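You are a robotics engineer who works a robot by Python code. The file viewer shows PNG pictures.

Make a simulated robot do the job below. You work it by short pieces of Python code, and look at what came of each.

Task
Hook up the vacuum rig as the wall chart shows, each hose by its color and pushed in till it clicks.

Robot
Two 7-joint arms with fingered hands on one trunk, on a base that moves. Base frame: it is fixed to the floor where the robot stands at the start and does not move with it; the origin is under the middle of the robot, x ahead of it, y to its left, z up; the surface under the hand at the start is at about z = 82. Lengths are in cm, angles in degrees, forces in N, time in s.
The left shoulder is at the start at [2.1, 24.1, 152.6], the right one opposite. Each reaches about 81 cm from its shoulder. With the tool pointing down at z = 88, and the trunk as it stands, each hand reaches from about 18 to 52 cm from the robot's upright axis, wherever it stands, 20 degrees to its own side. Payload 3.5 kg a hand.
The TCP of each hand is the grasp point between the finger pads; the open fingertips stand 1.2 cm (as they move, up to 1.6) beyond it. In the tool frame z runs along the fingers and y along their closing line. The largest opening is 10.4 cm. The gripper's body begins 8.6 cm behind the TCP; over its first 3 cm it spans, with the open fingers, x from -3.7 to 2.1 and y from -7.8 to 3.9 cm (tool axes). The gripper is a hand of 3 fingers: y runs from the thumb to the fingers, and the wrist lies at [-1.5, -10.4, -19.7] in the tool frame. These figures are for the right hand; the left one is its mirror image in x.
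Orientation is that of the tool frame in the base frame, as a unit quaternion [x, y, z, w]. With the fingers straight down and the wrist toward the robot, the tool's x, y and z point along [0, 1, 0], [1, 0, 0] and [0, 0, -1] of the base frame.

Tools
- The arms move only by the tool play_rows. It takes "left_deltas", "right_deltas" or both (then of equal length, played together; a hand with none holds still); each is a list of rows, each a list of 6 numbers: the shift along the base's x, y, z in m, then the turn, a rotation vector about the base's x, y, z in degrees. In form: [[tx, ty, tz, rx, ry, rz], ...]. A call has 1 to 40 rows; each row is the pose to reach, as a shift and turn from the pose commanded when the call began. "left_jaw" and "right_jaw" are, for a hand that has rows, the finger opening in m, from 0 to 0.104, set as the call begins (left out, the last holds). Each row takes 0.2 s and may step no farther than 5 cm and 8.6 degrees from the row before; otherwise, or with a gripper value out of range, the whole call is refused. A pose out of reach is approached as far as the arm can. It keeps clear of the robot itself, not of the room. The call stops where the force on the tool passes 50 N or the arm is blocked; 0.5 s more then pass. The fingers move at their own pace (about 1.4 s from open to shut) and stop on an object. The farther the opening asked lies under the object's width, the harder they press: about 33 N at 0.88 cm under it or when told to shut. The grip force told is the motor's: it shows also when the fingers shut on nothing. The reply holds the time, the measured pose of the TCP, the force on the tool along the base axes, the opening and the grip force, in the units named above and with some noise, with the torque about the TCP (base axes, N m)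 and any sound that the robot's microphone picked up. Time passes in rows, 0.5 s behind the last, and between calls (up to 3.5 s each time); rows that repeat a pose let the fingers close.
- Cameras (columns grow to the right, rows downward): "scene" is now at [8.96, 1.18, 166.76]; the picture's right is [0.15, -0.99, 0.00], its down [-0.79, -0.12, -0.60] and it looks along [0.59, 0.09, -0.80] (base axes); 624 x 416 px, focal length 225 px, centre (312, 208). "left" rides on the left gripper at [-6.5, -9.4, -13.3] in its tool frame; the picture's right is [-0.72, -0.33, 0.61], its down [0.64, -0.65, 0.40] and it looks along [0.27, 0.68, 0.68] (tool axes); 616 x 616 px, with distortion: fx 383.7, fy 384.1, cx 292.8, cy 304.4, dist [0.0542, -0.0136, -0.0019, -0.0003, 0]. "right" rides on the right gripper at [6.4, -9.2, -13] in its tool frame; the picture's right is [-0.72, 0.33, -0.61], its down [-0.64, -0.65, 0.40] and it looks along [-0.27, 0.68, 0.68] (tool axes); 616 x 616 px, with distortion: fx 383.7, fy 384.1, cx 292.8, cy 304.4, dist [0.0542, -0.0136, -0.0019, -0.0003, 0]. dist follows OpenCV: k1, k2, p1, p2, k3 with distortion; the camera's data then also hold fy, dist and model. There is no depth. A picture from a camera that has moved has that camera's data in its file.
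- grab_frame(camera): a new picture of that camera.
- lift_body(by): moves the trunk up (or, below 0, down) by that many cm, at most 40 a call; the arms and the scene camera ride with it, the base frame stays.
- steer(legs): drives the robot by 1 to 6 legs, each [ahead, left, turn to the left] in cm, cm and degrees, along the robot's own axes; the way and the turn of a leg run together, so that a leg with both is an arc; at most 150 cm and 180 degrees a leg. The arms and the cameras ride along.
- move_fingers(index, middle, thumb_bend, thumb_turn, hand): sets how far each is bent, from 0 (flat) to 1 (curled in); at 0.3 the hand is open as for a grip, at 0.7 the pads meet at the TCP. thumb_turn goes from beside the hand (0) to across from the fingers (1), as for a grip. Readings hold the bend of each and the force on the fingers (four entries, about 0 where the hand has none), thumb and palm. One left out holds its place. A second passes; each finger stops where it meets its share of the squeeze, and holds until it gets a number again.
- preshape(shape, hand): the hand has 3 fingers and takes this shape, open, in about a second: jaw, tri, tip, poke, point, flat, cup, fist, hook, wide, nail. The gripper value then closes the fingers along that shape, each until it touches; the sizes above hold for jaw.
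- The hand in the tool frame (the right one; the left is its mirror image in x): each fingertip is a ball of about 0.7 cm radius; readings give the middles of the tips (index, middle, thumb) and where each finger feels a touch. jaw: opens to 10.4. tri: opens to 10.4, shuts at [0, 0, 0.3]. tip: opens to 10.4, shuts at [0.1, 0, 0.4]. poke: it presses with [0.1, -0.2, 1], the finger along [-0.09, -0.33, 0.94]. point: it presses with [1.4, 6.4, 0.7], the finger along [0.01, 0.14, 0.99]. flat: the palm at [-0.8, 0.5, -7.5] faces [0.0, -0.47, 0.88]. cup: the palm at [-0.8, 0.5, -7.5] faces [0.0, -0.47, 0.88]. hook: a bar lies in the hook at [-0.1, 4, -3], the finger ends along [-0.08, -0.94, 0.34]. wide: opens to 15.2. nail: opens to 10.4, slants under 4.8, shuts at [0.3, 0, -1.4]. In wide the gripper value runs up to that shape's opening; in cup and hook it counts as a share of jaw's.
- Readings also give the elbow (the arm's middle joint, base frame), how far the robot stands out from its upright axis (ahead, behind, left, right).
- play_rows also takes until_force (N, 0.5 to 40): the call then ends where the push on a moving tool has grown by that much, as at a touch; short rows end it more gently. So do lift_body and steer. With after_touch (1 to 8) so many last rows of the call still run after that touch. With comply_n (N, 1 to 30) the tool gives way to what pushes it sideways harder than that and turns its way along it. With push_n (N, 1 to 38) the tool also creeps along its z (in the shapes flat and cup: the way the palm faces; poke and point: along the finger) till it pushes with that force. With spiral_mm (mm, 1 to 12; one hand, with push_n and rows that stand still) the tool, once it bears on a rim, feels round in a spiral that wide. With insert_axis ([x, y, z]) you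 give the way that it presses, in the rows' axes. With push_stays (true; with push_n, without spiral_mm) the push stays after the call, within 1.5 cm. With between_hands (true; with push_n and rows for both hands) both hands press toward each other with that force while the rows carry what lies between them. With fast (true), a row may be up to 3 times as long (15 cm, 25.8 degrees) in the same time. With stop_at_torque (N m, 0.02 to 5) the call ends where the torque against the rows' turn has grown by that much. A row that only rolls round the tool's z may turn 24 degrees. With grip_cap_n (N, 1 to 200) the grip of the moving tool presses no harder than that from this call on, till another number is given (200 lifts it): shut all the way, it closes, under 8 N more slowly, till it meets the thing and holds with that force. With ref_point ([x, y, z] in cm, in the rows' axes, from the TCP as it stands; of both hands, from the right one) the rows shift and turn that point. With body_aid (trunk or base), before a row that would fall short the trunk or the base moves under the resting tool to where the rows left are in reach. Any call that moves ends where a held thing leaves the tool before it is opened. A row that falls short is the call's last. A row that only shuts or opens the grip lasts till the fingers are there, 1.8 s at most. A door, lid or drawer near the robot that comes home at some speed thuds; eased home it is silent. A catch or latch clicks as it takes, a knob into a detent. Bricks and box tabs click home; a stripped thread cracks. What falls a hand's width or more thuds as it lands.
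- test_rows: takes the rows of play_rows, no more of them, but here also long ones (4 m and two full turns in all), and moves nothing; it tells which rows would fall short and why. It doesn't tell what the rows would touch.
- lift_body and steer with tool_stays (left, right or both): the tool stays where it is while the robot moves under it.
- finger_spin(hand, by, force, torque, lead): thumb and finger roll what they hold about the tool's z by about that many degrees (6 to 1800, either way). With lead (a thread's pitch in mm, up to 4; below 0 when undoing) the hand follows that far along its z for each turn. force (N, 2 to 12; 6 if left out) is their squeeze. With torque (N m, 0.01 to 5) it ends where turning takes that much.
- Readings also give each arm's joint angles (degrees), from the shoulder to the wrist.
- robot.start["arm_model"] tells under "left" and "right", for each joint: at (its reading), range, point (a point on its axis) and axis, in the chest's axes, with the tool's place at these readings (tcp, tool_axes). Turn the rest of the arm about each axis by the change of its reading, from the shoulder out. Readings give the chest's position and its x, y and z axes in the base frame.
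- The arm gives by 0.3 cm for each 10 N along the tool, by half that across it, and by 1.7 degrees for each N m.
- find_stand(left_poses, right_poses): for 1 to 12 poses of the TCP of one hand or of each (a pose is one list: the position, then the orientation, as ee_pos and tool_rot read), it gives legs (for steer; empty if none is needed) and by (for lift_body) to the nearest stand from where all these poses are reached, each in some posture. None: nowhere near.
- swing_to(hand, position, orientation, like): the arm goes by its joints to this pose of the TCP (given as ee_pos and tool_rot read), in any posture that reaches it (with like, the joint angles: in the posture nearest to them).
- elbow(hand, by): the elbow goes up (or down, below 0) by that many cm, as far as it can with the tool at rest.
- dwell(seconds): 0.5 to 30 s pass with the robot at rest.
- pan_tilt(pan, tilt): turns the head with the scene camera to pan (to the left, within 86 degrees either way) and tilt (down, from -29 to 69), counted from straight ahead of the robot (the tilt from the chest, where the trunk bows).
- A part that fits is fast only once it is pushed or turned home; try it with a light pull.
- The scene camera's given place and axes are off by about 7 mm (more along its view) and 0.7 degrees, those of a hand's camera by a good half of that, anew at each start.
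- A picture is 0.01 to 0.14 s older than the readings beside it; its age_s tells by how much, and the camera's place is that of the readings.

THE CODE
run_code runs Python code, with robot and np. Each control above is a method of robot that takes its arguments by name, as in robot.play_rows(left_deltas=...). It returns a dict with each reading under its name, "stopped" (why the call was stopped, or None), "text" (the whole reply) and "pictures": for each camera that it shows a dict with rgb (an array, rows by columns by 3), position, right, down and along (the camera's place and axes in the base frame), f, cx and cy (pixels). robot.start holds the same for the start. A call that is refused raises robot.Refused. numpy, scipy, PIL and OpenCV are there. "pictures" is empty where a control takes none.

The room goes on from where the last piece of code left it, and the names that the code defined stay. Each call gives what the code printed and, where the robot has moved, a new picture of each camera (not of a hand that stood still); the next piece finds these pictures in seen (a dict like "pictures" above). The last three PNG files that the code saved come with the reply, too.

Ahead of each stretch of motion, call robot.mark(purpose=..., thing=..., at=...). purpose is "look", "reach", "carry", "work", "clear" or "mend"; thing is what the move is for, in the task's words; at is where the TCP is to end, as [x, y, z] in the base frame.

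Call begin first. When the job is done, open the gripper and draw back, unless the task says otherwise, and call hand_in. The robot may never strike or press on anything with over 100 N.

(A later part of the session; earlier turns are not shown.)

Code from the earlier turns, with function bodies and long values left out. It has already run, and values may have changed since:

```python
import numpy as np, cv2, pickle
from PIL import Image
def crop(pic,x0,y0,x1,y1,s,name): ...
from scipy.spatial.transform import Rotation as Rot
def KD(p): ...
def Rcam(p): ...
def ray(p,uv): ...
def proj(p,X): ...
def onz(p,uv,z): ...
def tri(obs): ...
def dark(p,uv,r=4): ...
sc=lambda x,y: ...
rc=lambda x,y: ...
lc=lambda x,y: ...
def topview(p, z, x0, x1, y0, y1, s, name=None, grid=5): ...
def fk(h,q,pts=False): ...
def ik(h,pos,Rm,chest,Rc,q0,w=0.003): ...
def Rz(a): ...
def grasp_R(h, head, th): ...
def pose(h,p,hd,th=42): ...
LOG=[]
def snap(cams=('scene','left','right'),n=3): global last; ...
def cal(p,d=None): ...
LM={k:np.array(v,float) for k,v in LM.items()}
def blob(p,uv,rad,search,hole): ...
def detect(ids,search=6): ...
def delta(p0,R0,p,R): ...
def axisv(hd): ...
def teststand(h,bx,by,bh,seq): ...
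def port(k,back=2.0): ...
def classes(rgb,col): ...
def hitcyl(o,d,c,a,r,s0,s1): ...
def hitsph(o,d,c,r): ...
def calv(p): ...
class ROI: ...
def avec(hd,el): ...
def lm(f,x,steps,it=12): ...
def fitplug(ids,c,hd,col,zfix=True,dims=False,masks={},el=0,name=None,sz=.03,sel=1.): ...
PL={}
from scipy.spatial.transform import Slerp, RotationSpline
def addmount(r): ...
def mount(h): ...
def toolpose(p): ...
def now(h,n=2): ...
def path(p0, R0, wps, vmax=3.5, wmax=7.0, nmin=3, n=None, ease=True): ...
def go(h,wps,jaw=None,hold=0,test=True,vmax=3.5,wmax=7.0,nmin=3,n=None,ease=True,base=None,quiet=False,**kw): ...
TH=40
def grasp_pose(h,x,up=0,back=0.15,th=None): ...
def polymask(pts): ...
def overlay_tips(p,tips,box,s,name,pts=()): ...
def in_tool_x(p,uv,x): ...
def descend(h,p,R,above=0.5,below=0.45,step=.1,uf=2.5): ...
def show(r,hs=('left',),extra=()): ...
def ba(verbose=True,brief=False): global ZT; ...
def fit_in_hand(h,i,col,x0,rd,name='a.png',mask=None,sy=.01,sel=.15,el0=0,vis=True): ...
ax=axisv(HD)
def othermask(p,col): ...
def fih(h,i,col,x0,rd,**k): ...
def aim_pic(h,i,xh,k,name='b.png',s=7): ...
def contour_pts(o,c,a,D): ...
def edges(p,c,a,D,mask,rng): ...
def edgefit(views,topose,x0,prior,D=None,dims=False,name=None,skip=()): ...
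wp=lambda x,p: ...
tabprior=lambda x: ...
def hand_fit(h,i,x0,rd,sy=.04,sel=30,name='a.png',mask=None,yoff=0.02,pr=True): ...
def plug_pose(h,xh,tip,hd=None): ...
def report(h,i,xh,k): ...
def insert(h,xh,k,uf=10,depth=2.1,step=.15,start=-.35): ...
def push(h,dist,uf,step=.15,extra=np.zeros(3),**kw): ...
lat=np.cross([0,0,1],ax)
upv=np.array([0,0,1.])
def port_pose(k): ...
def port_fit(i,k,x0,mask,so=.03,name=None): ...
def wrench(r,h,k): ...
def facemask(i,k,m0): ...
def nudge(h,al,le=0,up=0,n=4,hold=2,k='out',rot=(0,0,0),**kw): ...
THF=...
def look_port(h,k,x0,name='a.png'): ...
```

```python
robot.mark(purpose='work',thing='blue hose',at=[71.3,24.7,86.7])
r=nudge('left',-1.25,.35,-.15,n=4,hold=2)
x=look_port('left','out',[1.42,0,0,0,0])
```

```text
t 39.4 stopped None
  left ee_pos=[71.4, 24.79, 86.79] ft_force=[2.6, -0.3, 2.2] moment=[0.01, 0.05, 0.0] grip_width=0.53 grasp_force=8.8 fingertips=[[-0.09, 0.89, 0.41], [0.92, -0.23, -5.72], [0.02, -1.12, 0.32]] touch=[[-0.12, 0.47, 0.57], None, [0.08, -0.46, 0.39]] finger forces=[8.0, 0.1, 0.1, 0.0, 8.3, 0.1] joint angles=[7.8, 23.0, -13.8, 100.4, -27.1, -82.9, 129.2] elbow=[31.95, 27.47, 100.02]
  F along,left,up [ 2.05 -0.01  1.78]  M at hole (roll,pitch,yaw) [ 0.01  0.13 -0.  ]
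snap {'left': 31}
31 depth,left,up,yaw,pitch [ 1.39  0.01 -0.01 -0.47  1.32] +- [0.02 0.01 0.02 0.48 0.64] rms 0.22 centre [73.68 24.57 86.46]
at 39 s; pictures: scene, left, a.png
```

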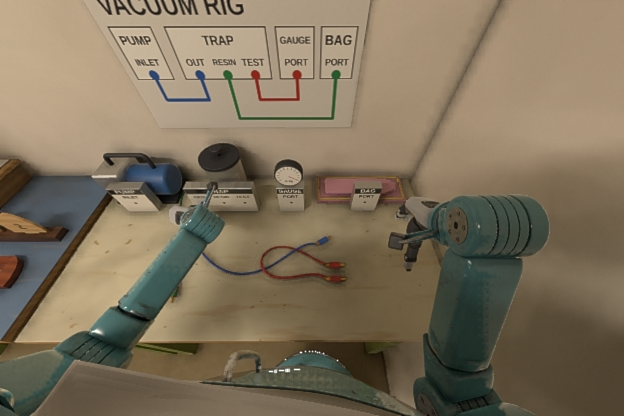

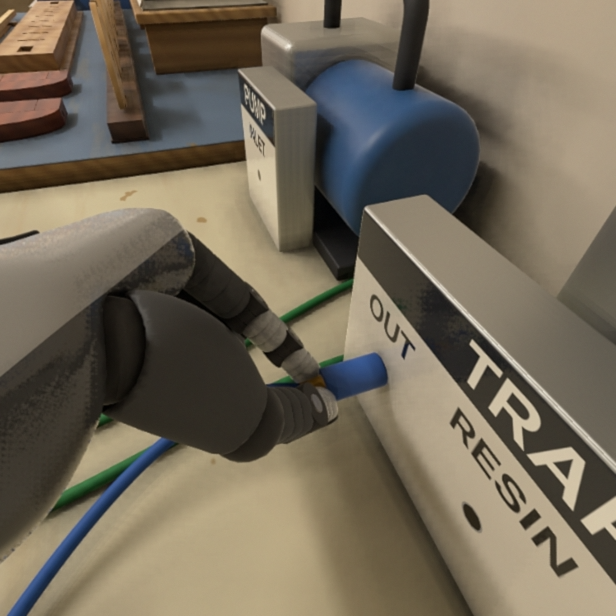

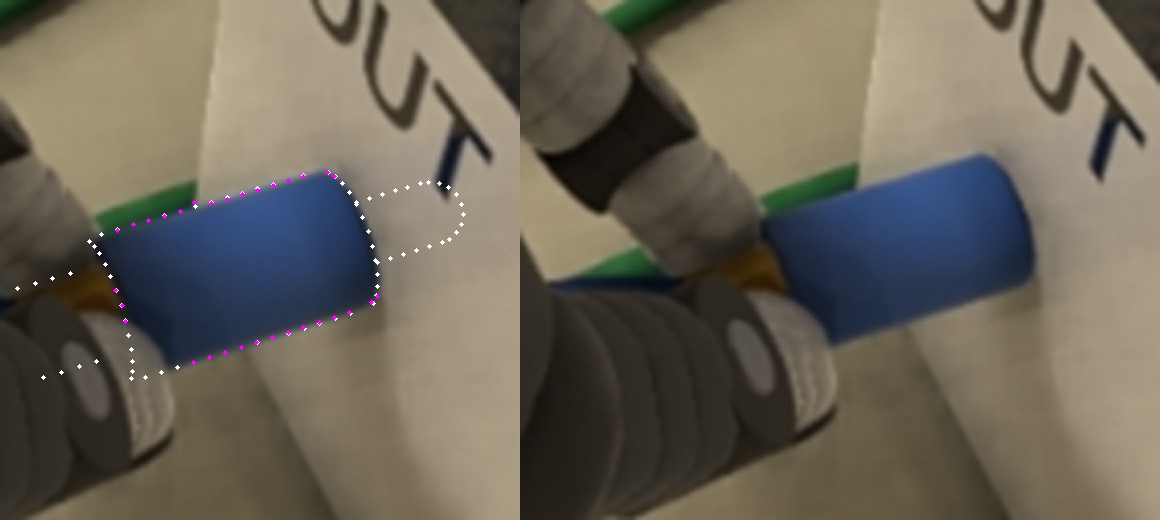

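```python
A=snap(('scene','right'),n=6); isc,ir=A['scene']['id'],A['right']['id']; detect([isc,ir],4); ba([isc,ir],brief=['out'])
topview(calv(A['scene']),82.4,38,80,-25,40,16,'a.png')
for n in ('r1','r2'):
    x,im=fitplug([isc],PL[n][:3],PL[n][3],'red',sel=.1); print(n,x,PL[n])
crop(A['right'],0,150,160,420,4,'b.png')
```

```text
snap {'scene': 32, 'right': 33}
out [75.15 24.46 86.49] +- [0.04 0.04 0.04] 8
32 scene 17 med 0.08 [ 0.01 -0.02  0.01 -0.   -0.   -0.  ] {'s13': 5.7} ['resin', 'test', 'gauge', 'pump', 'bag']
33 right 3 med 0.16 [ 0.13 -0.    0.03 -0.   -0.05  0.  ] {} ['bag']
r1 [ 53.71 -14.3   82.79 -95.54   0.  ] [ 53.71 -14.3   82.65 -93.     0.14]
r2 [ 49.96 -14.14  82.79 -93.16  -0.  ] [ 49.91 -14.12  82.59 -92.9    0.18]
at 39 s; pictures: a.png, b.png
```

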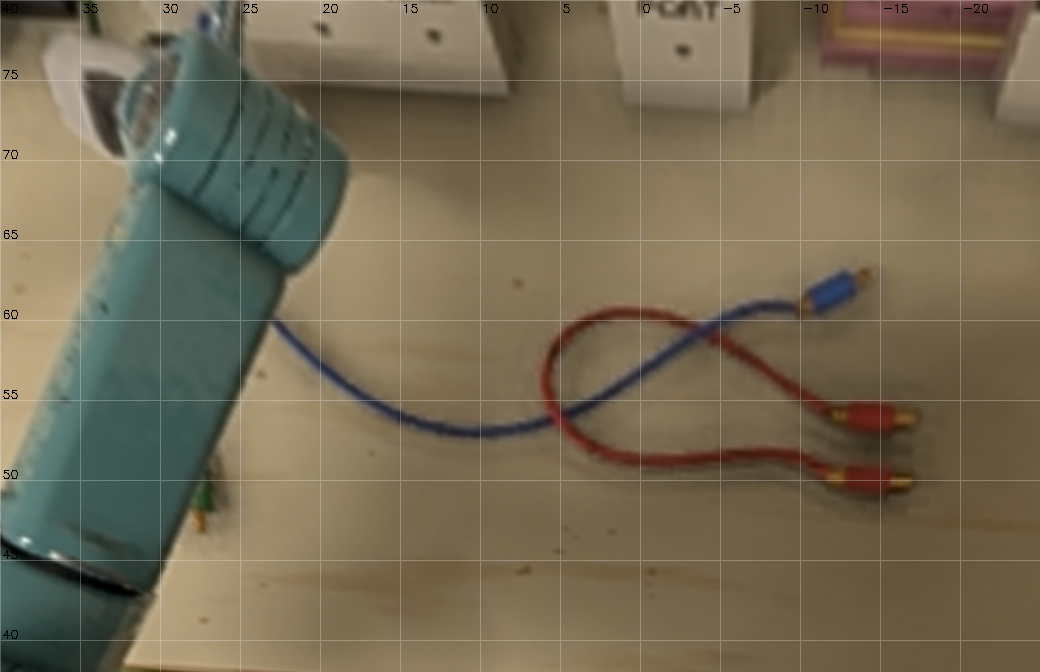

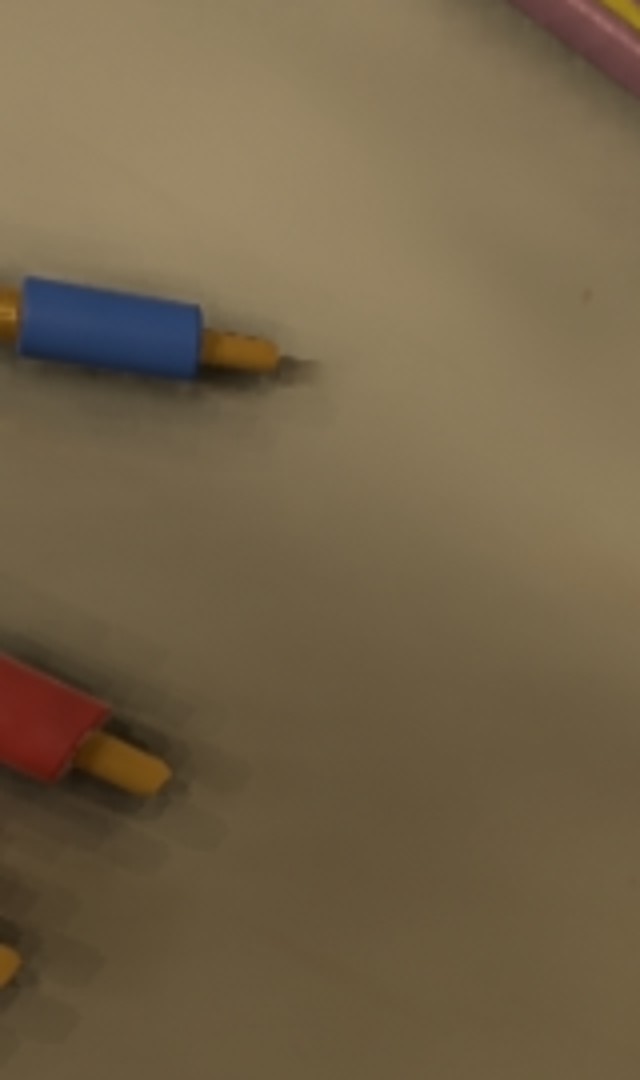

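```python
PIN={'left':np.array([0,-0.05,0.38]),'right':np.array([0,-0.05,0.38])}
def fer_pose(h,x,back=2.0,z=82.93):
    R=grasp_R(h,x[3],TH); c=np.array([x[0],x[1],z])-back*axisv(x[3]); return c-R@PIN[h],R
def between(R0,R1,f): return Slerp([0,1],Rot.from_matrix([R0,R1]))(f).as_matrix()
PL['r2']=edgefit([(LOG[5],None)],wp,PL['r2'],lambda x:[(x[2]-82.78)/.02,x[4]/.2],skip=(2,))[0]; print(PL['r2'])
pg,Rg_=fer_pose('left',PL['r2']); pre=pg+[0,0,3.8]-1.8*axisv(PL['r2'][3])
t0,R0=now('left')
robot.mark(purpose='clear',thing='blue hose',at=list(t0+[-1.5,0,4]))
r=robot.play_rows(left_deltas=[[0,0,0,0,0,0]],left_jaw=0.021); print(r['time'],r['left_grip_width'])
robot.mark(purpose='reach',thing='red hose',at=list(pg))
r=go('left',[(t0+[-1.0,0,3],R0),([63,15,93],between(R0,Rg_,.3)),([53,-4,91],between(R0,Rg_,.85)),(pre,Rg_)],vmax=3.8,wmax=7.5)
A=snap(); ids=[q['id'] for q in A.values()]; detect(ids[:2],5); ba(ids[:2],brief=['test'])
```

```text
[ 49.98 -14.06  82.78 -92.89   0.06]
40.7 2.26
16 rows
t 44.4 stopped None
  left ee_pos=[50.46, -9.93, 87.33] ft_force=[-0.8, 0.4, -0.1] moment=[0.02, -0.01, 0.01] grip_width=2.26 grasp_force=0.0 fingertips=[[0.02, 1.82, 0.37], [0.82, -0.38, -4.81], [-0.04, -1.85, 0.31]] touch=None finger forces=[0.1, 0.0, 0.0, 0.0, 0.0, 0.0] joint angles=[5.5, 31.1, -52.0, 121.9, -8.1, -50.9, 89.7] elbow=[30.38, 30.19, 100.79]
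snap {'scene': 34, 'left': 35, 'right': 36}
test [74.41 11.5  86.5 ] +- [0.04 0.03 0.04] 14
34 scene 15 med 0.07 [ 0.01 -0.02  0.   -0.   -0.   -0.  ] {} ['resin', 'test', 'gauge', 'pump', 'bag']
35 left 4 med 0.07 [-0.08 -0.    0.03  0.    0.04 -0.  ] {} ['gauge', 'bag']
at 44 s; pictures: scene, left
```

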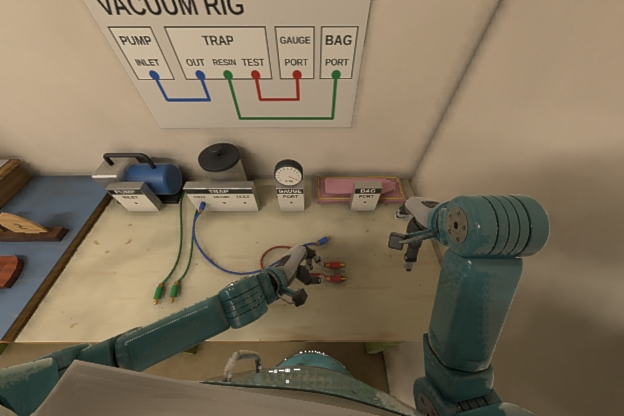

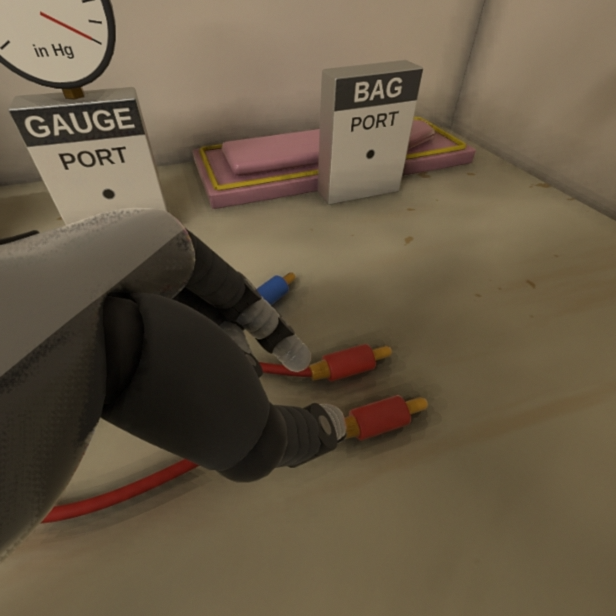

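```python
tabprior=lambda x:[(x[2]-82.78)/.02,x[4]/.2]
mo=polymask([(200,380),(268,403),(308,403),(316,401),(338,404),(346,414),(349,436),(320,465),(200,490)])
x,sd,im,rms=edgefit([(LOG[35],mo)],wp,PL['r2'],tabprior,skip=(2,),name='a.png'); print(x,sd,rms); PL['r2']=x
x,sd,im,rms=edgefit([(LOG[35],mo)],wp,PL['r1'],tabprior,skip=(2,)); print(x,sd,rms); PL['r1']=x
print('target was',pre,'now',now('left',3)[0])
pg,Rg_=fer_pose('left',PL['r2'])
r=go('left',[(pg+[0,0,1.2]-.2*axisv(PL['r2'][3]),Rg_),(pg,Rg_)],vmax=1.3,hold=1)
print('target',pg,'now',now('left',3)[0])
```

```text
[ 50.02 -14.1   82.82 -93.31   0.33] [0.01 0.01 0.02 0.15 0.18] 0.333711129756499
[ 53.87 -14.32  82.78 -92.99   0.2 ] [0.01 0.01 0.02 0.21 0.18] 0.3059285498220024
target was [ 50.23 -10.02  87.02] now [50.47 -9.92 87.27]
7 rows
t 45.8 stopped None
  left ee_pos=[50.09, -11.8, 83.15] ft_force=[-0.8, 0.6, 1.4] moment=[-0.02, 0.05, -0.02] grip_width=2.33 grasp_force=0.2 fingertips=[[0.02, 1.82, 0.37], [0.82, -0.38, -4.81], [-0.04, -1.85, 0.31]] touch=[None, None, [0.43, -2.13, 1.19]] finger forces=[0.2, 0.0, 0.1, 0.1, 0.8, 0.1] joint angles=[4.4, 25.9, -52.9, 112.3, -12.1, -45.1, 90.2] elbow=[29.66, 28.16, 99.53]
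target [ 50.2  -11.86  83.22] now [ 50.16 -11.7   83.13]
at 46 s; pictures: scene, left, a.png
```

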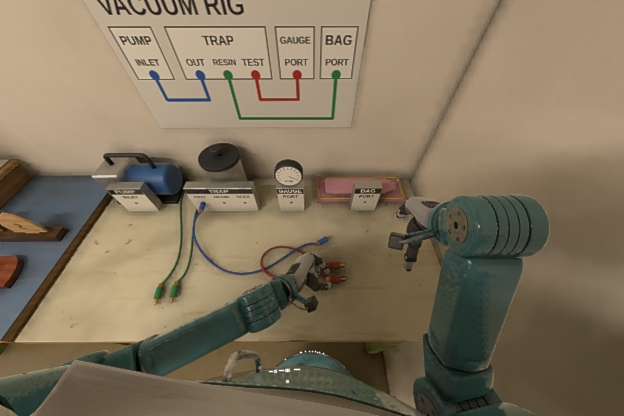

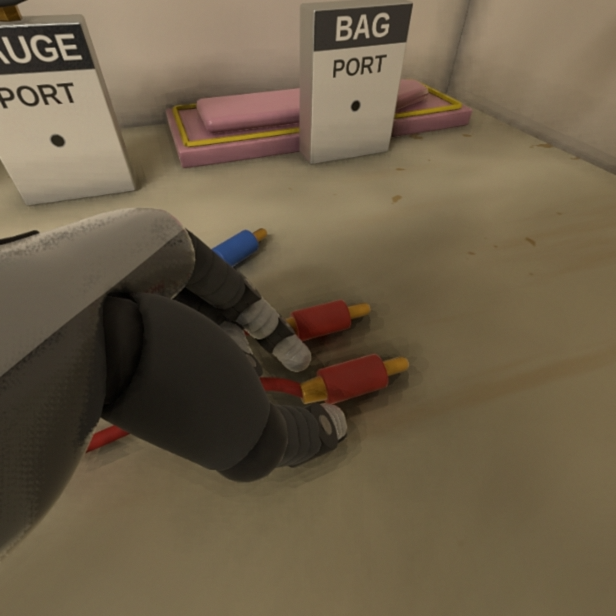

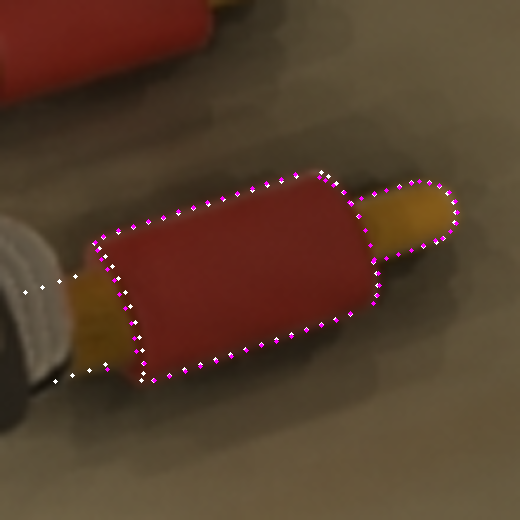

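```python
r=robot.play_rows(left_deltas=[[0,-.0013,0.0003,0,0,0]]*2,left_jaw=0.0,grip_cap_n=10); addmount(r); show(r)
A=snap(('left',)); i=A['left']['id']
THF['left']=polymask([(200,380),(266,385),(285,345),(312,345),(316,378),(314,388),(330,392),(338,400),(341,412),(338,425),(320,440),(200,490)])
xh,im=hand_fit('left',i,[2.3,0,-.35,0,0],r,sy=.03,mask=THF['left'],yoff=0.1)
x,sd,im2,rms=edgefit([(LOG[i],THF['left'])],wp,PL['r2'],tabprior,skip=(2,)); print(x,rms)
crop(A['left'],240,310,440,470,5,'b.png')
```

```text
t 46.7 stopped None
  left ee_pos=[50.03, -12.01, 83.18] ft_force=[-0.5, -0.5, 1.1] moment=[0.0, -0.01, 0.0] grip_width=0.73 grasp_force=3.1 fingertips=[[-0.1, 1.16, 0.39], [0.87, -0.45, -4.86], [-0.07, -1.14, 0.27]] touch=[[-0.23, 0.54, 0.69], None, [0.12, -0.91, 0.89]] finger forces=[0.9, 0.1, 0.0, 0.0, 1.6, 0.0] joint angles=[4.5, 25.7, -52.9, 112.3, -12.1, -45.3, 90.1] elbow=[29.2, 27.94, 100.08]
snap {'left': 37}
37 in hand [ 2.2   0.03 -0.15 -0.53  0.08] +- [0.02 0.02 0.03 0.21 0.28] rms 0.33 pinch [ 0.28  0.11 -0.2 ] centre [ 50.08 -14.07  83.02] tip [ 49.9  -16.93  83.02]
[ 50.21 -14.19  82.81 -93.88   0.19] 0.393865140974567
at 47 s; pictures: scene, left, a.png, b.png
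```

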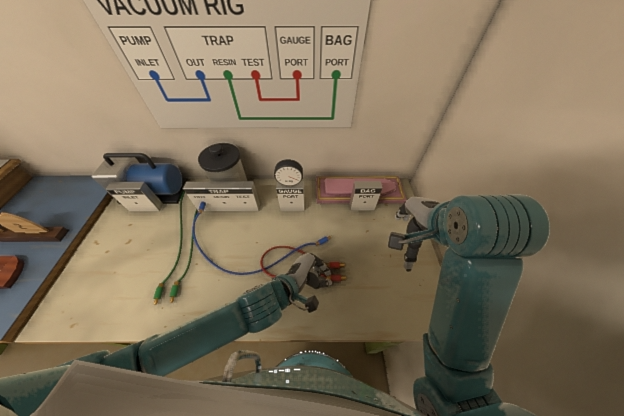

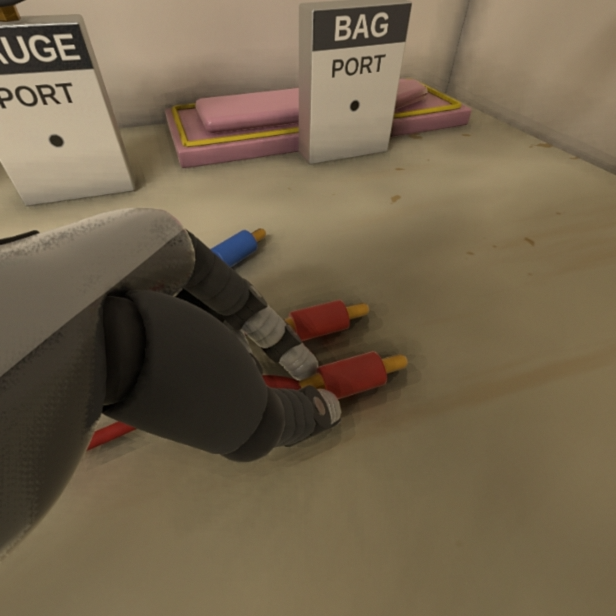

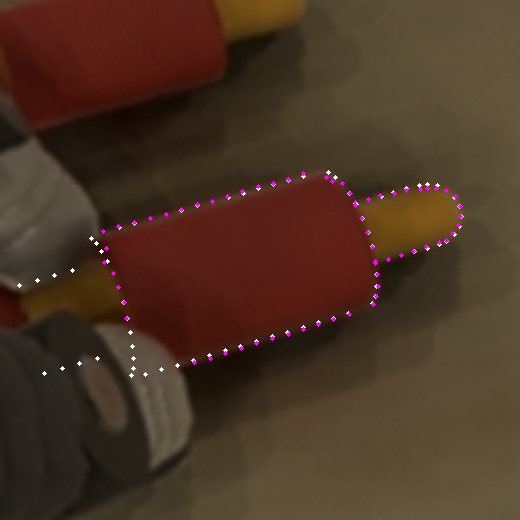

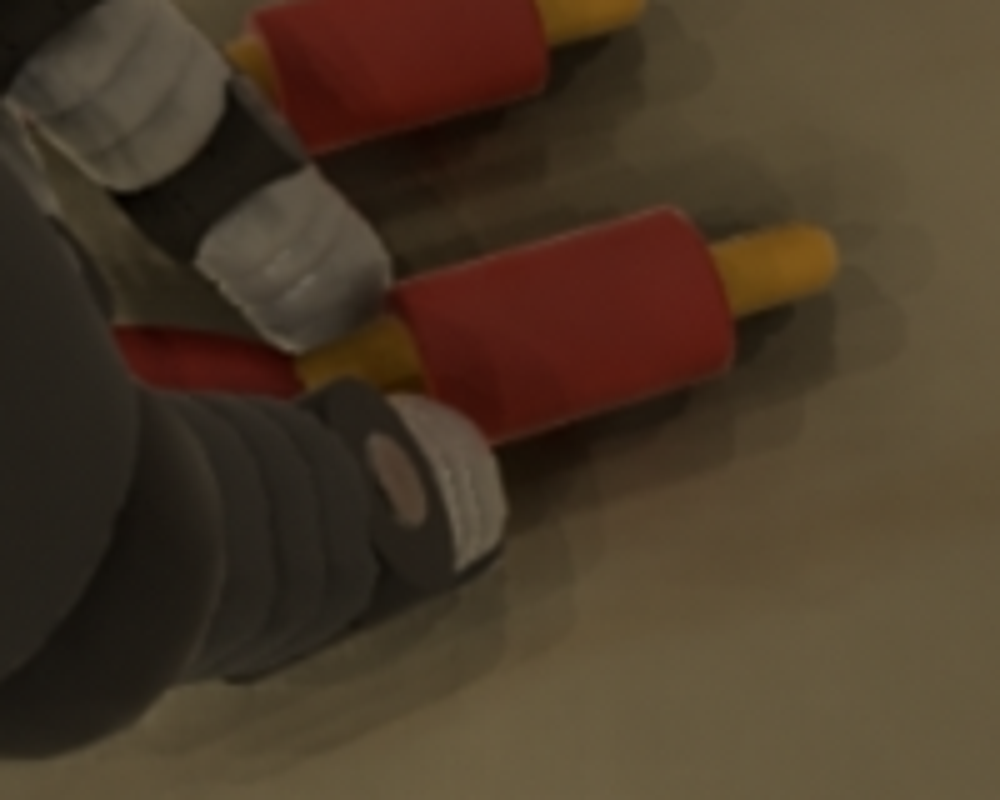

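```python
r=robot.dwell(seconds=0.6); show(r)
A=snap(('left',)); i=A['left']['id']
x,sd,im2,rms=edgefit([(LOG[i],THF['left'])],wp,PL['r2'],tabprior,skip=(2,),name='a.png'); print(x,rms)
def to_hand(h,i,x):
    t,R=toolpose(LOG[i]); B=R@grasp_R(h,0,TH).T; a=B.T@avec(x[3],x[4]); return np.r_[B.T@(x[:3]-t),np.degrees(np.arctan2(a[1],a[0])),np.degrees(np.arcsin(a[2]))]
print('in hand from table fit',to_hand('left',i,x))
xh,im=hand_fit('left',i,[2.3,0,-.35,0,0],r,sy=.03,mask=THF['left'],yoff=0.1,name='b.png')
```

```text
t 47.3 stopped None
  left ee_pos=[50.12, -12.02, 83.18] ft_force=[0.2, -0.1, 0.7] moment=[0.01, -0.01, -0.01] grip_width=0.84 grasp_force=10.3 fingertips=[[-0.02, 0.99, 0.43], [0.81, -0.43, -5.03], [-0.2, -0.98, 0.21]] touch=[[-0.06, 0.57, 0.52], None, [-0.07, -0.46, 0.41]] finger forces=[7.7, 0.0, 0.0, 0.0, 7.5, 0.0] joint angles=[4.5, 25.6, -52.9, 112.2, -12.2, -45.3, 90.1] elbow=[29.23, 27.73, 99.47]
snap {'left': 38}
[ 50.15 -14.19  82.81 -93.98   0.19] 0.42186383266194344
in hand from table fit [ 2.3   0.14 -0.37 -1.04  0.21]
38 in hand [ 2.16 -0.01 -0.09 -1.54  0.11] +- [0.02 0.02 0.03 0.21 0.29] rms 0.33 pinch [ 0.29  0.11 -0.17] centre [ 50.01 -14.04  83.09] tip [ 49.78 -16.89  83.09]
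at 47 s; pictures: scene, a.png, b.png
```

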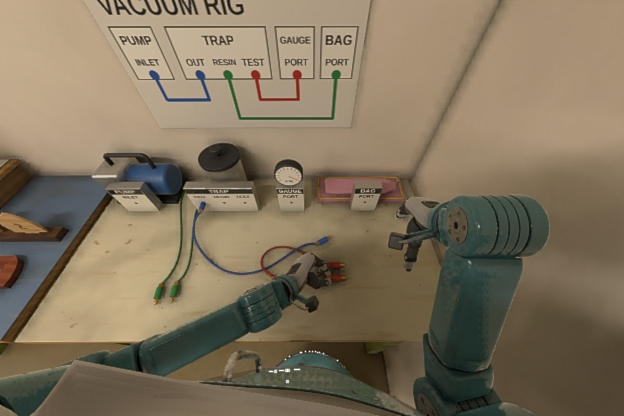

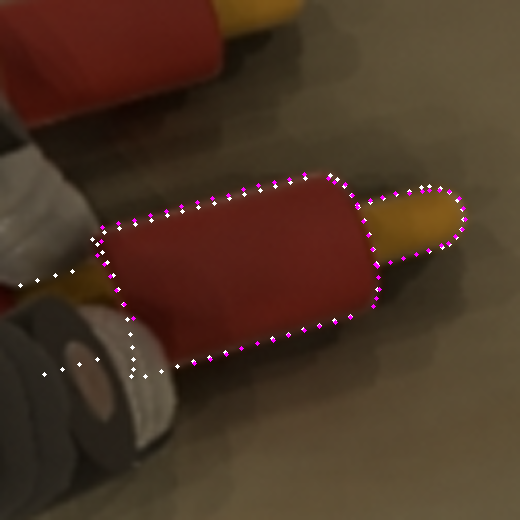

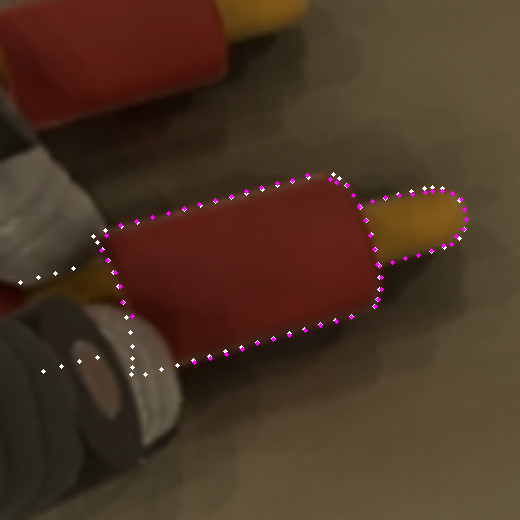

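```python
xh,im=hand_fit('left',38,[2.3,0,-.35,0,0],r,sy=.003,sel=.3,mask=THF['left'],yoff=0.08)
p,R=plug_pose('left',xh,LM['test']-1.0*ax); t0,R0=now('left'); print(p)
robot.mark(purpose='carry',thing='red hose',at=list(p))
r=go('left',[(t0+[.3,.8,3.5],R0),([55,-5,92],between(R0,R,.3)),([62,6,91.5],between(R0,R,.8)),(p-2.8*ax+[0,-.2,.5],R),(p,R)],vmax=2.8,wmax=6.5,hold=1)
print('target',p,'now',now('left',3)[0])
A=snap(); ids=[q['id'] for q in A.values()]; detect(ids[:2],5); ba(ids[:2],brief=['test']); i=A['left']['id']
xh,im=hand_fit('left',i,xh,r,sy=.003,mask=THF['left'],yoff=0.08); report('left',i,xh,'test')
aim_pic('left',i,xh,'test')
```

```text
38 in hand [ 2.19  0.03 -0.14 -1.74  0.19] +- [0.01 0.01 0.01 0.15 0.18] rms 0.34 pinch [ 0.29  0.09 -0.17] centre [ 50.04 -14.07  83.03] tip [ 49.81 -16.92  83.04]
[68.37 11.75 86.65]
20 rows
t 51.6 stopped None
  left ee_pos=[68.43, 11.63, 86.62] ft_force=[-0.1, -0.4, -0.1] moment=[-0.01, 0.01, 0.02] grip_width=0.87 grasp_force=9.9 fingertips=[[-0.02, 0.99, 0.43], [0.82, -0.35, -5.78], [-0.06, -0.85, 0.23]] touch=[[-0.1, 0.59, 0.51], None, [0.05, -0.38, 0.35]] finger forces=[7.2, 0.0, 0.0, 0.0, 7.3, 0.0] joint angles=[11.2, 5.6, -23.6, 97.7, -43.7, -92.7, 131.5] elbow=[31.74, 18.0, 98.17]
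target [68.37 11.75 86.65] now [68.42 11.58 86.59]
snap {'scene': 39, 'left': 40, 'right': 41}
test [74.39 11.52 86.52] +- [0.03 0.03 0.04] 16
39 scene 17 med 0.06 [ 0.02 -0.02  0.   -0.   -0.    0.  ] {'s2': 2.2} ['resin', 'test', 'gauge', 'pump', 'bag']
40 left 6 med 0.06 [-0.05  0.    0.03 -0.01  0.03 -0.02] {} ['resin', 'test', 'pump']
40 in hand [ 2.23  0.08 -0.47 -1.9  -2.01] +- [0.01 0.01 0.01 0.16 0.25] rms 0.33 pinch [ 0.24  0.15 -0.23] centre [70.64 11.59 86.1 ] tip [73.49 11.4  85.99]
tip vs hole: depth -0.88 left -0.17 up -0.53 yaw -0.5 pitch -2.3
hole from tip: along 0.94 left 0.17 up 0.53 plug heading -3.8 pitch -2.3
at 52 s; pictures: scene, left, a.png, b.png
```

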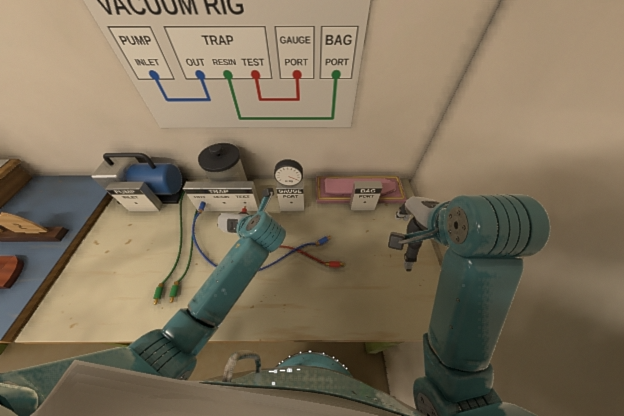

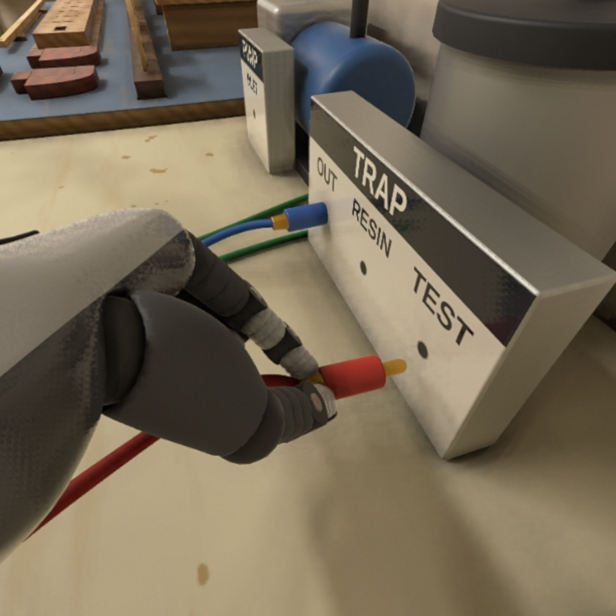

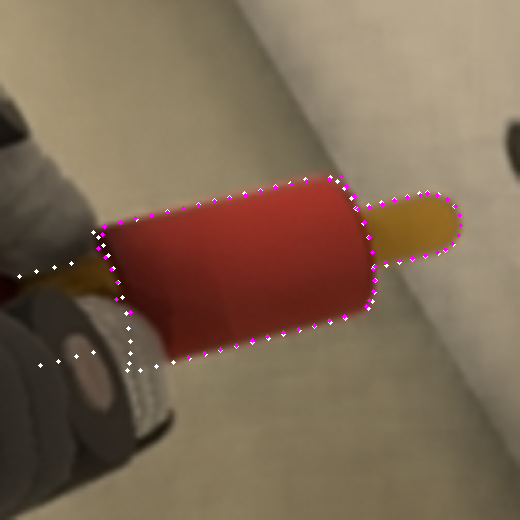

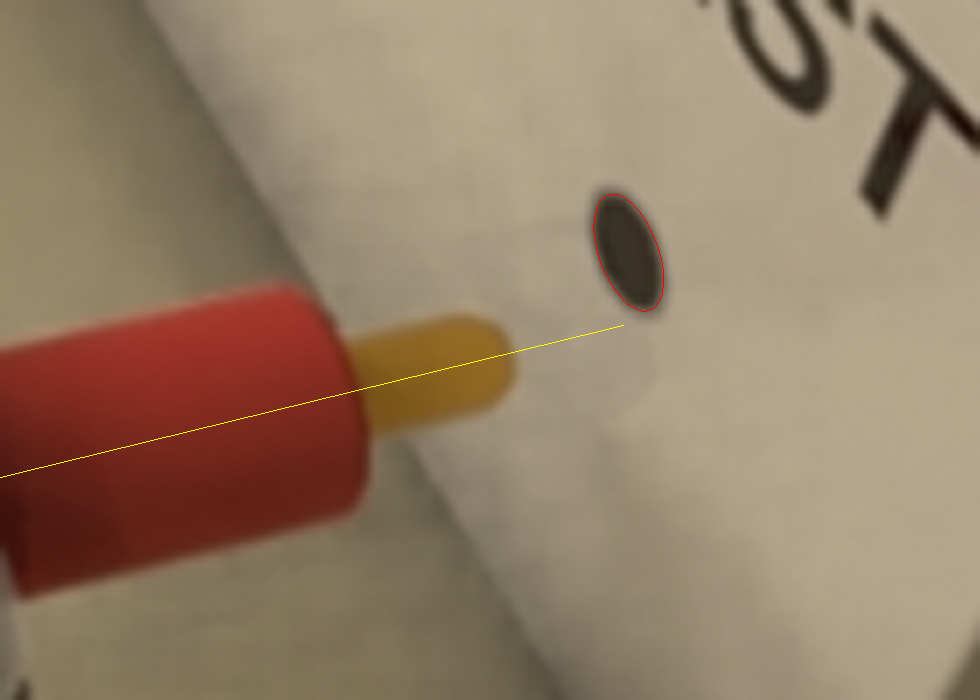

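```python
def enter(h,xh,k,depth=.6,bias=-.06):
    sg=1 if h=='left' else -1
    p0,R0=now(h,3); p,R=plug_pose(h,xh,LM[k]-.35*ax)
    ps=path(p0,R0,[(p,R)],vmax=.35,wmax=2,nmin=2,ease=False); n=5
    ps+=[(p+(ax*(depth+.35))*(j+1)/n+sg*bias*lat*max(0,j-2)/2,R) for j in range(n)]; ps+=[ps[-1]]
    r=robot.play_rows(**{h+'_deltas':[delta(p0,R0,a,b) for a,b in ps]},until_force=14); addmount(r); show(r,(h,)); wrench(r,h,k)
    print('target',ps[-1][0],'now',now(h,3)[0]); return r
robot.mark(purpose='work',thing='red hose',at=list(plug_pose('left',xh,LM['test']+1.45*ax)[0]))
r=enter('left',xh,'test')
x=look_port('left','test',[.4,0,0,0,0]); i=len(LOG)-1
x2,im=hand_fit('left',i,xh,r,sy=.003,mask=facemask(i,'test',THF['left']),yoff=0.08,name='b.png'); report('left',i,x2,'test')
```

```text
t 53.3 stopped None
  left ee_pos=[69.72, 11.61, 86.92] ft_force=[-1.8, 0.2, 0.5] moment=[-0.02, 0.02, 0.04] grip_width=0.87 grasp_force=9.9 fingertips=[[-0.02, 0.99, 0.43], [0.82, -0.35, -5.78], [-0.05, -0.94, 0.16]] touch=[[-0.09, 0.56, 0.51], None, [0.03, -0.43, 0.44]] finger forces=[7.9, 0.0, 0.0, 0.0, 7.6, 0.1] joint angles=[13.8, 8.1, -26.7, 95.3, -42.1, -93.0, 136.2] elbow=[33.5, 18.81, 98.49]
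  F along,left,up [-1.81  0.1   0.5 ]  M at hole (roll,pitch,yaw) [-0.02  0.04  0.03]
target [69.89 11.56 86.91] now [69.65 11.5  86.76]
snap {'left': 42}
42 depth,left,up,yaw,pitch [ 0.39 -0.06 -0.06 -0.7   3.03] +- [0.02 0.01 0.02 0.59 0.83] rms 0.32 centre [71.93 11.64 86.33]
42 in hand [ 2.22  0.15 -0.45  1.16 -5.13] +- [0.01 0.01 0.01 0.19 0.27] rms 0.27 pinch [ 0.22  0.11 -0.2 ] centre [71.89 11.59 86.4 ] tip [74.75 11.58 86.25]
tip vs hole: depth 0.36 left 0.08 up -0.26 yaw 3.0 pitch -2.9
at 53 s; pictures: scene, left, a.png, b.png
```

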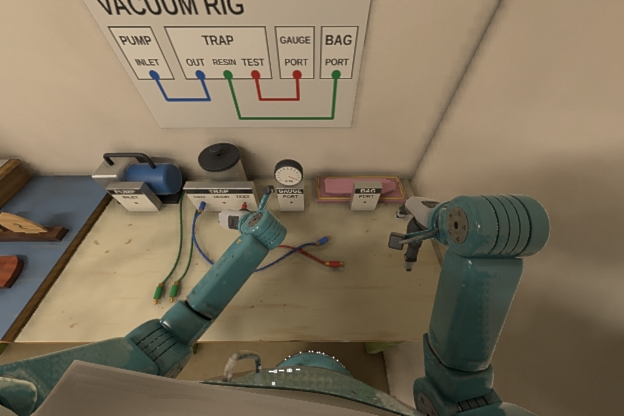

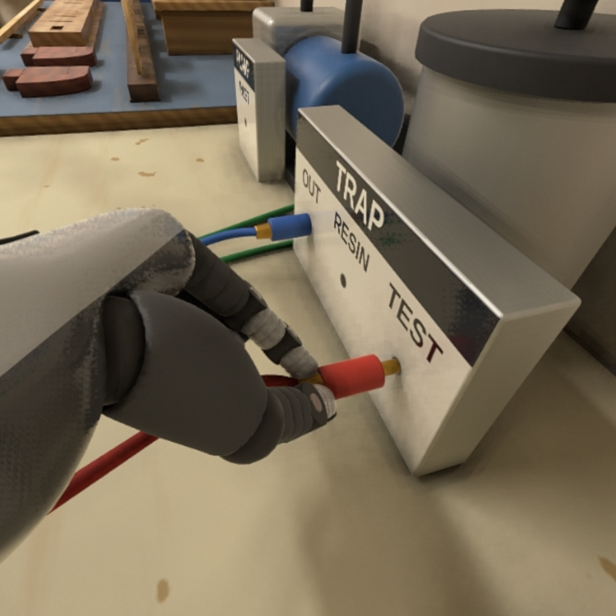

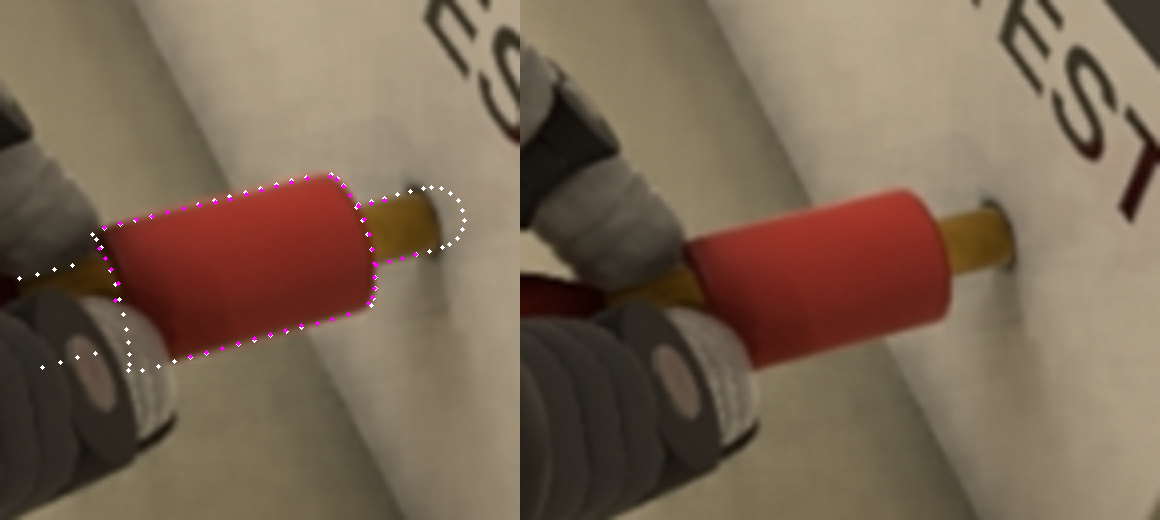

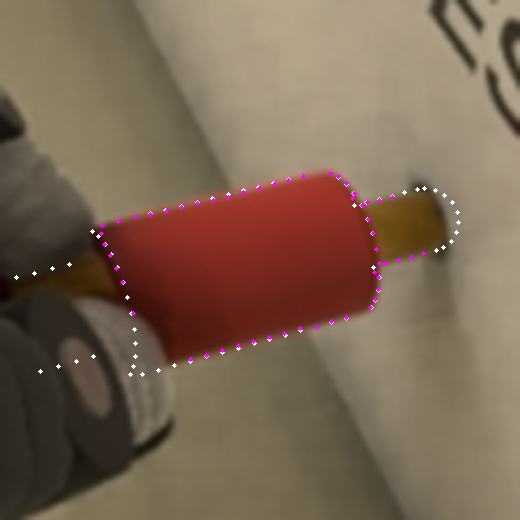

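```python
print(now('left',4)[0])
def press(h,k,al=2.1,le=-.2,up=.15,n=9,uf=27):
    sg=1 if h=='left' else -1
    rows=[]
    for j in range(n):
        f=(j+1)/n; g=min(1,f*1.7)
        rows.append([*((al*f*ax+sg*le*g*lat+up*g*upv)/100).tolist(),0,0,0])
    rows+=[rows[-1]]*2
    r=robot.play_rows(**{h+'_deltas':rows},until_force=uf); addmount(r); show(r,(h,)); wrench(r,h,k); return r
r=press('left','test')
x=look_port('left','test',[1.3,0,0,0,0])
```

```text
[69.65 11.5  86.76]
t 55.7 stopped None
  left ee_pos=[71.11, 11.44, 87.02] ft_force=[-20.0, 3.7, 0.4] moment=[0.03, 0.02, 0.13] grip_width=0.98 grasp_force=4.7 fingertips=[[-0.04, 1.06, 0.33], [0.83, -0.38, -5.4], [0.25, -0.86, 0.23]] touch=[[-0.3, 0.9, 0.65], None, [0.06, -0.39, 0.49]] finger forces=[16.2, 0.1, 0.0, 0.1, 5.5, 0.0] joint angles=[16.8, 6.9, -25.9, 91.4, -41.7, -92.7, 135.7] elbow=[34.51, 17.98, 98.73]
  > heard: snap
  F along,left,up [-20.1    1.57   0.58]  M at hole (roll,pitch,yaw) [ 0.02 -0.06  0.02]
snap {'left': 43}
43 depth,left,up,yaw,pitch [ 1.42  0.03  0.02 -5.07  7.12] +- [0.02 0.01 0.02 1.97 2.75] rms 0.18 centre [72.98 11.76 86.35]
at 56 s; pictures: scene, left, a.png
```

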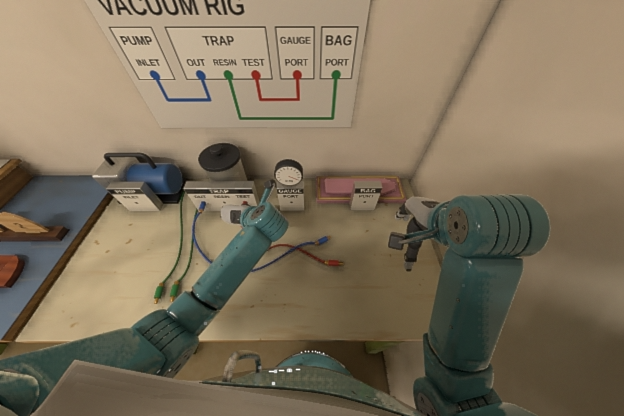

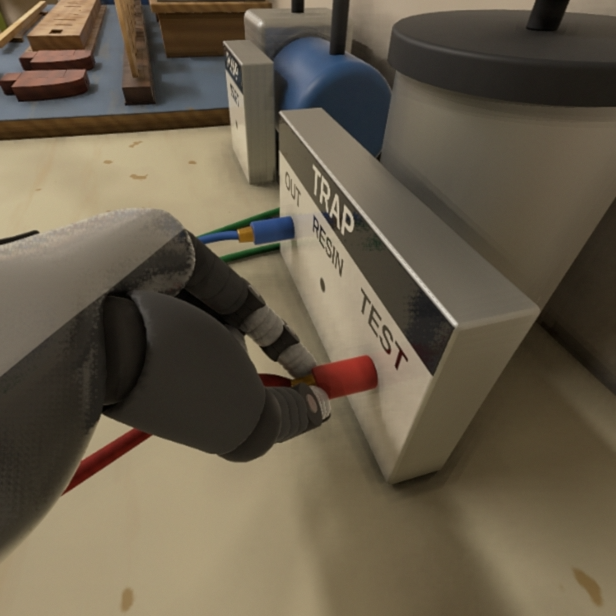

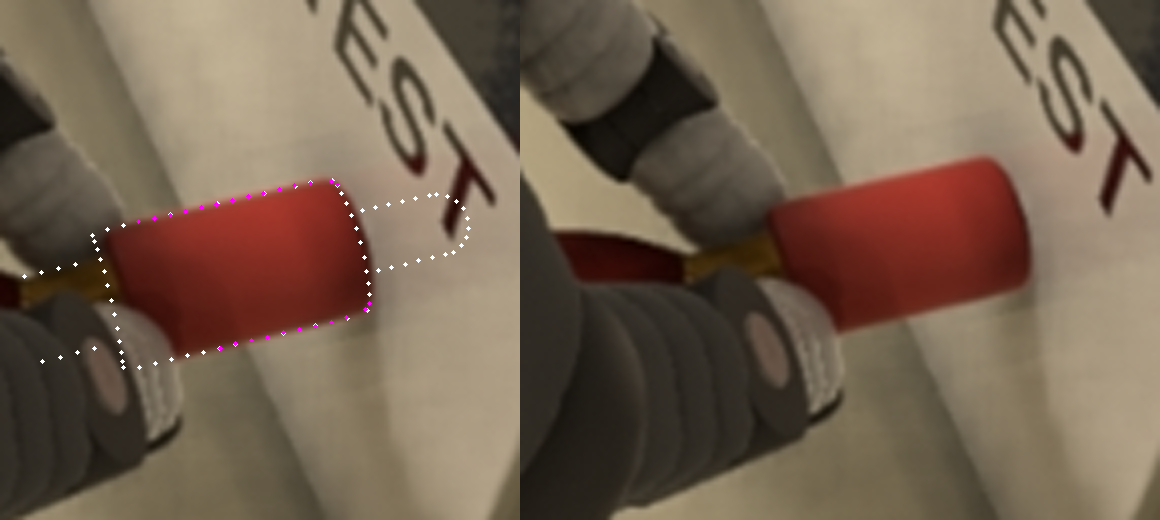

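```python
r=nudge('left',-1.45,.3,-.15,n=4,hold=2,k='test')
x=look_port('left','test',[1.42,0,0,0,0])
A=snap(('scene','right'),n=2); isc,ir=A['scene']['id'],A['right']['id']
topview(calv(A['scene']),82.4,38,80,-25,40,16,'b.png')
x,im=fitplug([isc,ir],[61.5,-11.5,82.78],-60,'blue',sel=.1,name='c.png'); print(x); PL['b2']=x
```

```text
t 57.4 stopped None
  left ee_pos=[70.63, 11.72, 87.07] ft_force=[3.2, 0.0, -0.9] moment=[0.0, -0.01, 0.01] grip_width=0.67 grasp_force=9.8 fingertips=[[-0.19, 1.0, 0.44], [0.78, -0.28, -5.57], [0.02, -0.91, 0.23]] touch=[[-0.13, 0.45, 0.42], None, [0.02, -0.42, 0.37]] finger forces=[6.3, 0.0, 0.0, 0.0, 6.3, 0.0] joint angles=[15.1, 7.5, -25.9, 93.5, -42.2, -92.1, 135.8] elbow=[33.86, 18.32, 98.59]
  F along,left,up [ 3.13  0.03 -0.27]  M at hole (roll,pitch,yaw) [ 0.   -0.    0.01]
snap {'left': 44}
44 depth,left,up,yaw,pitch [ 1.47 -0.1  -0.08 -0.1   2.24] +- [0.02 0.01 0.02 0.56 0.71] rms 0.40 centre [73.   11.51 86.39]
snap {'scene': 45, 'right': 46}
[ 61.48 -11.72  82.76 -65.92   0.01]
at 57 s; pictures: scene, left, a.png, b.png, c.png
```

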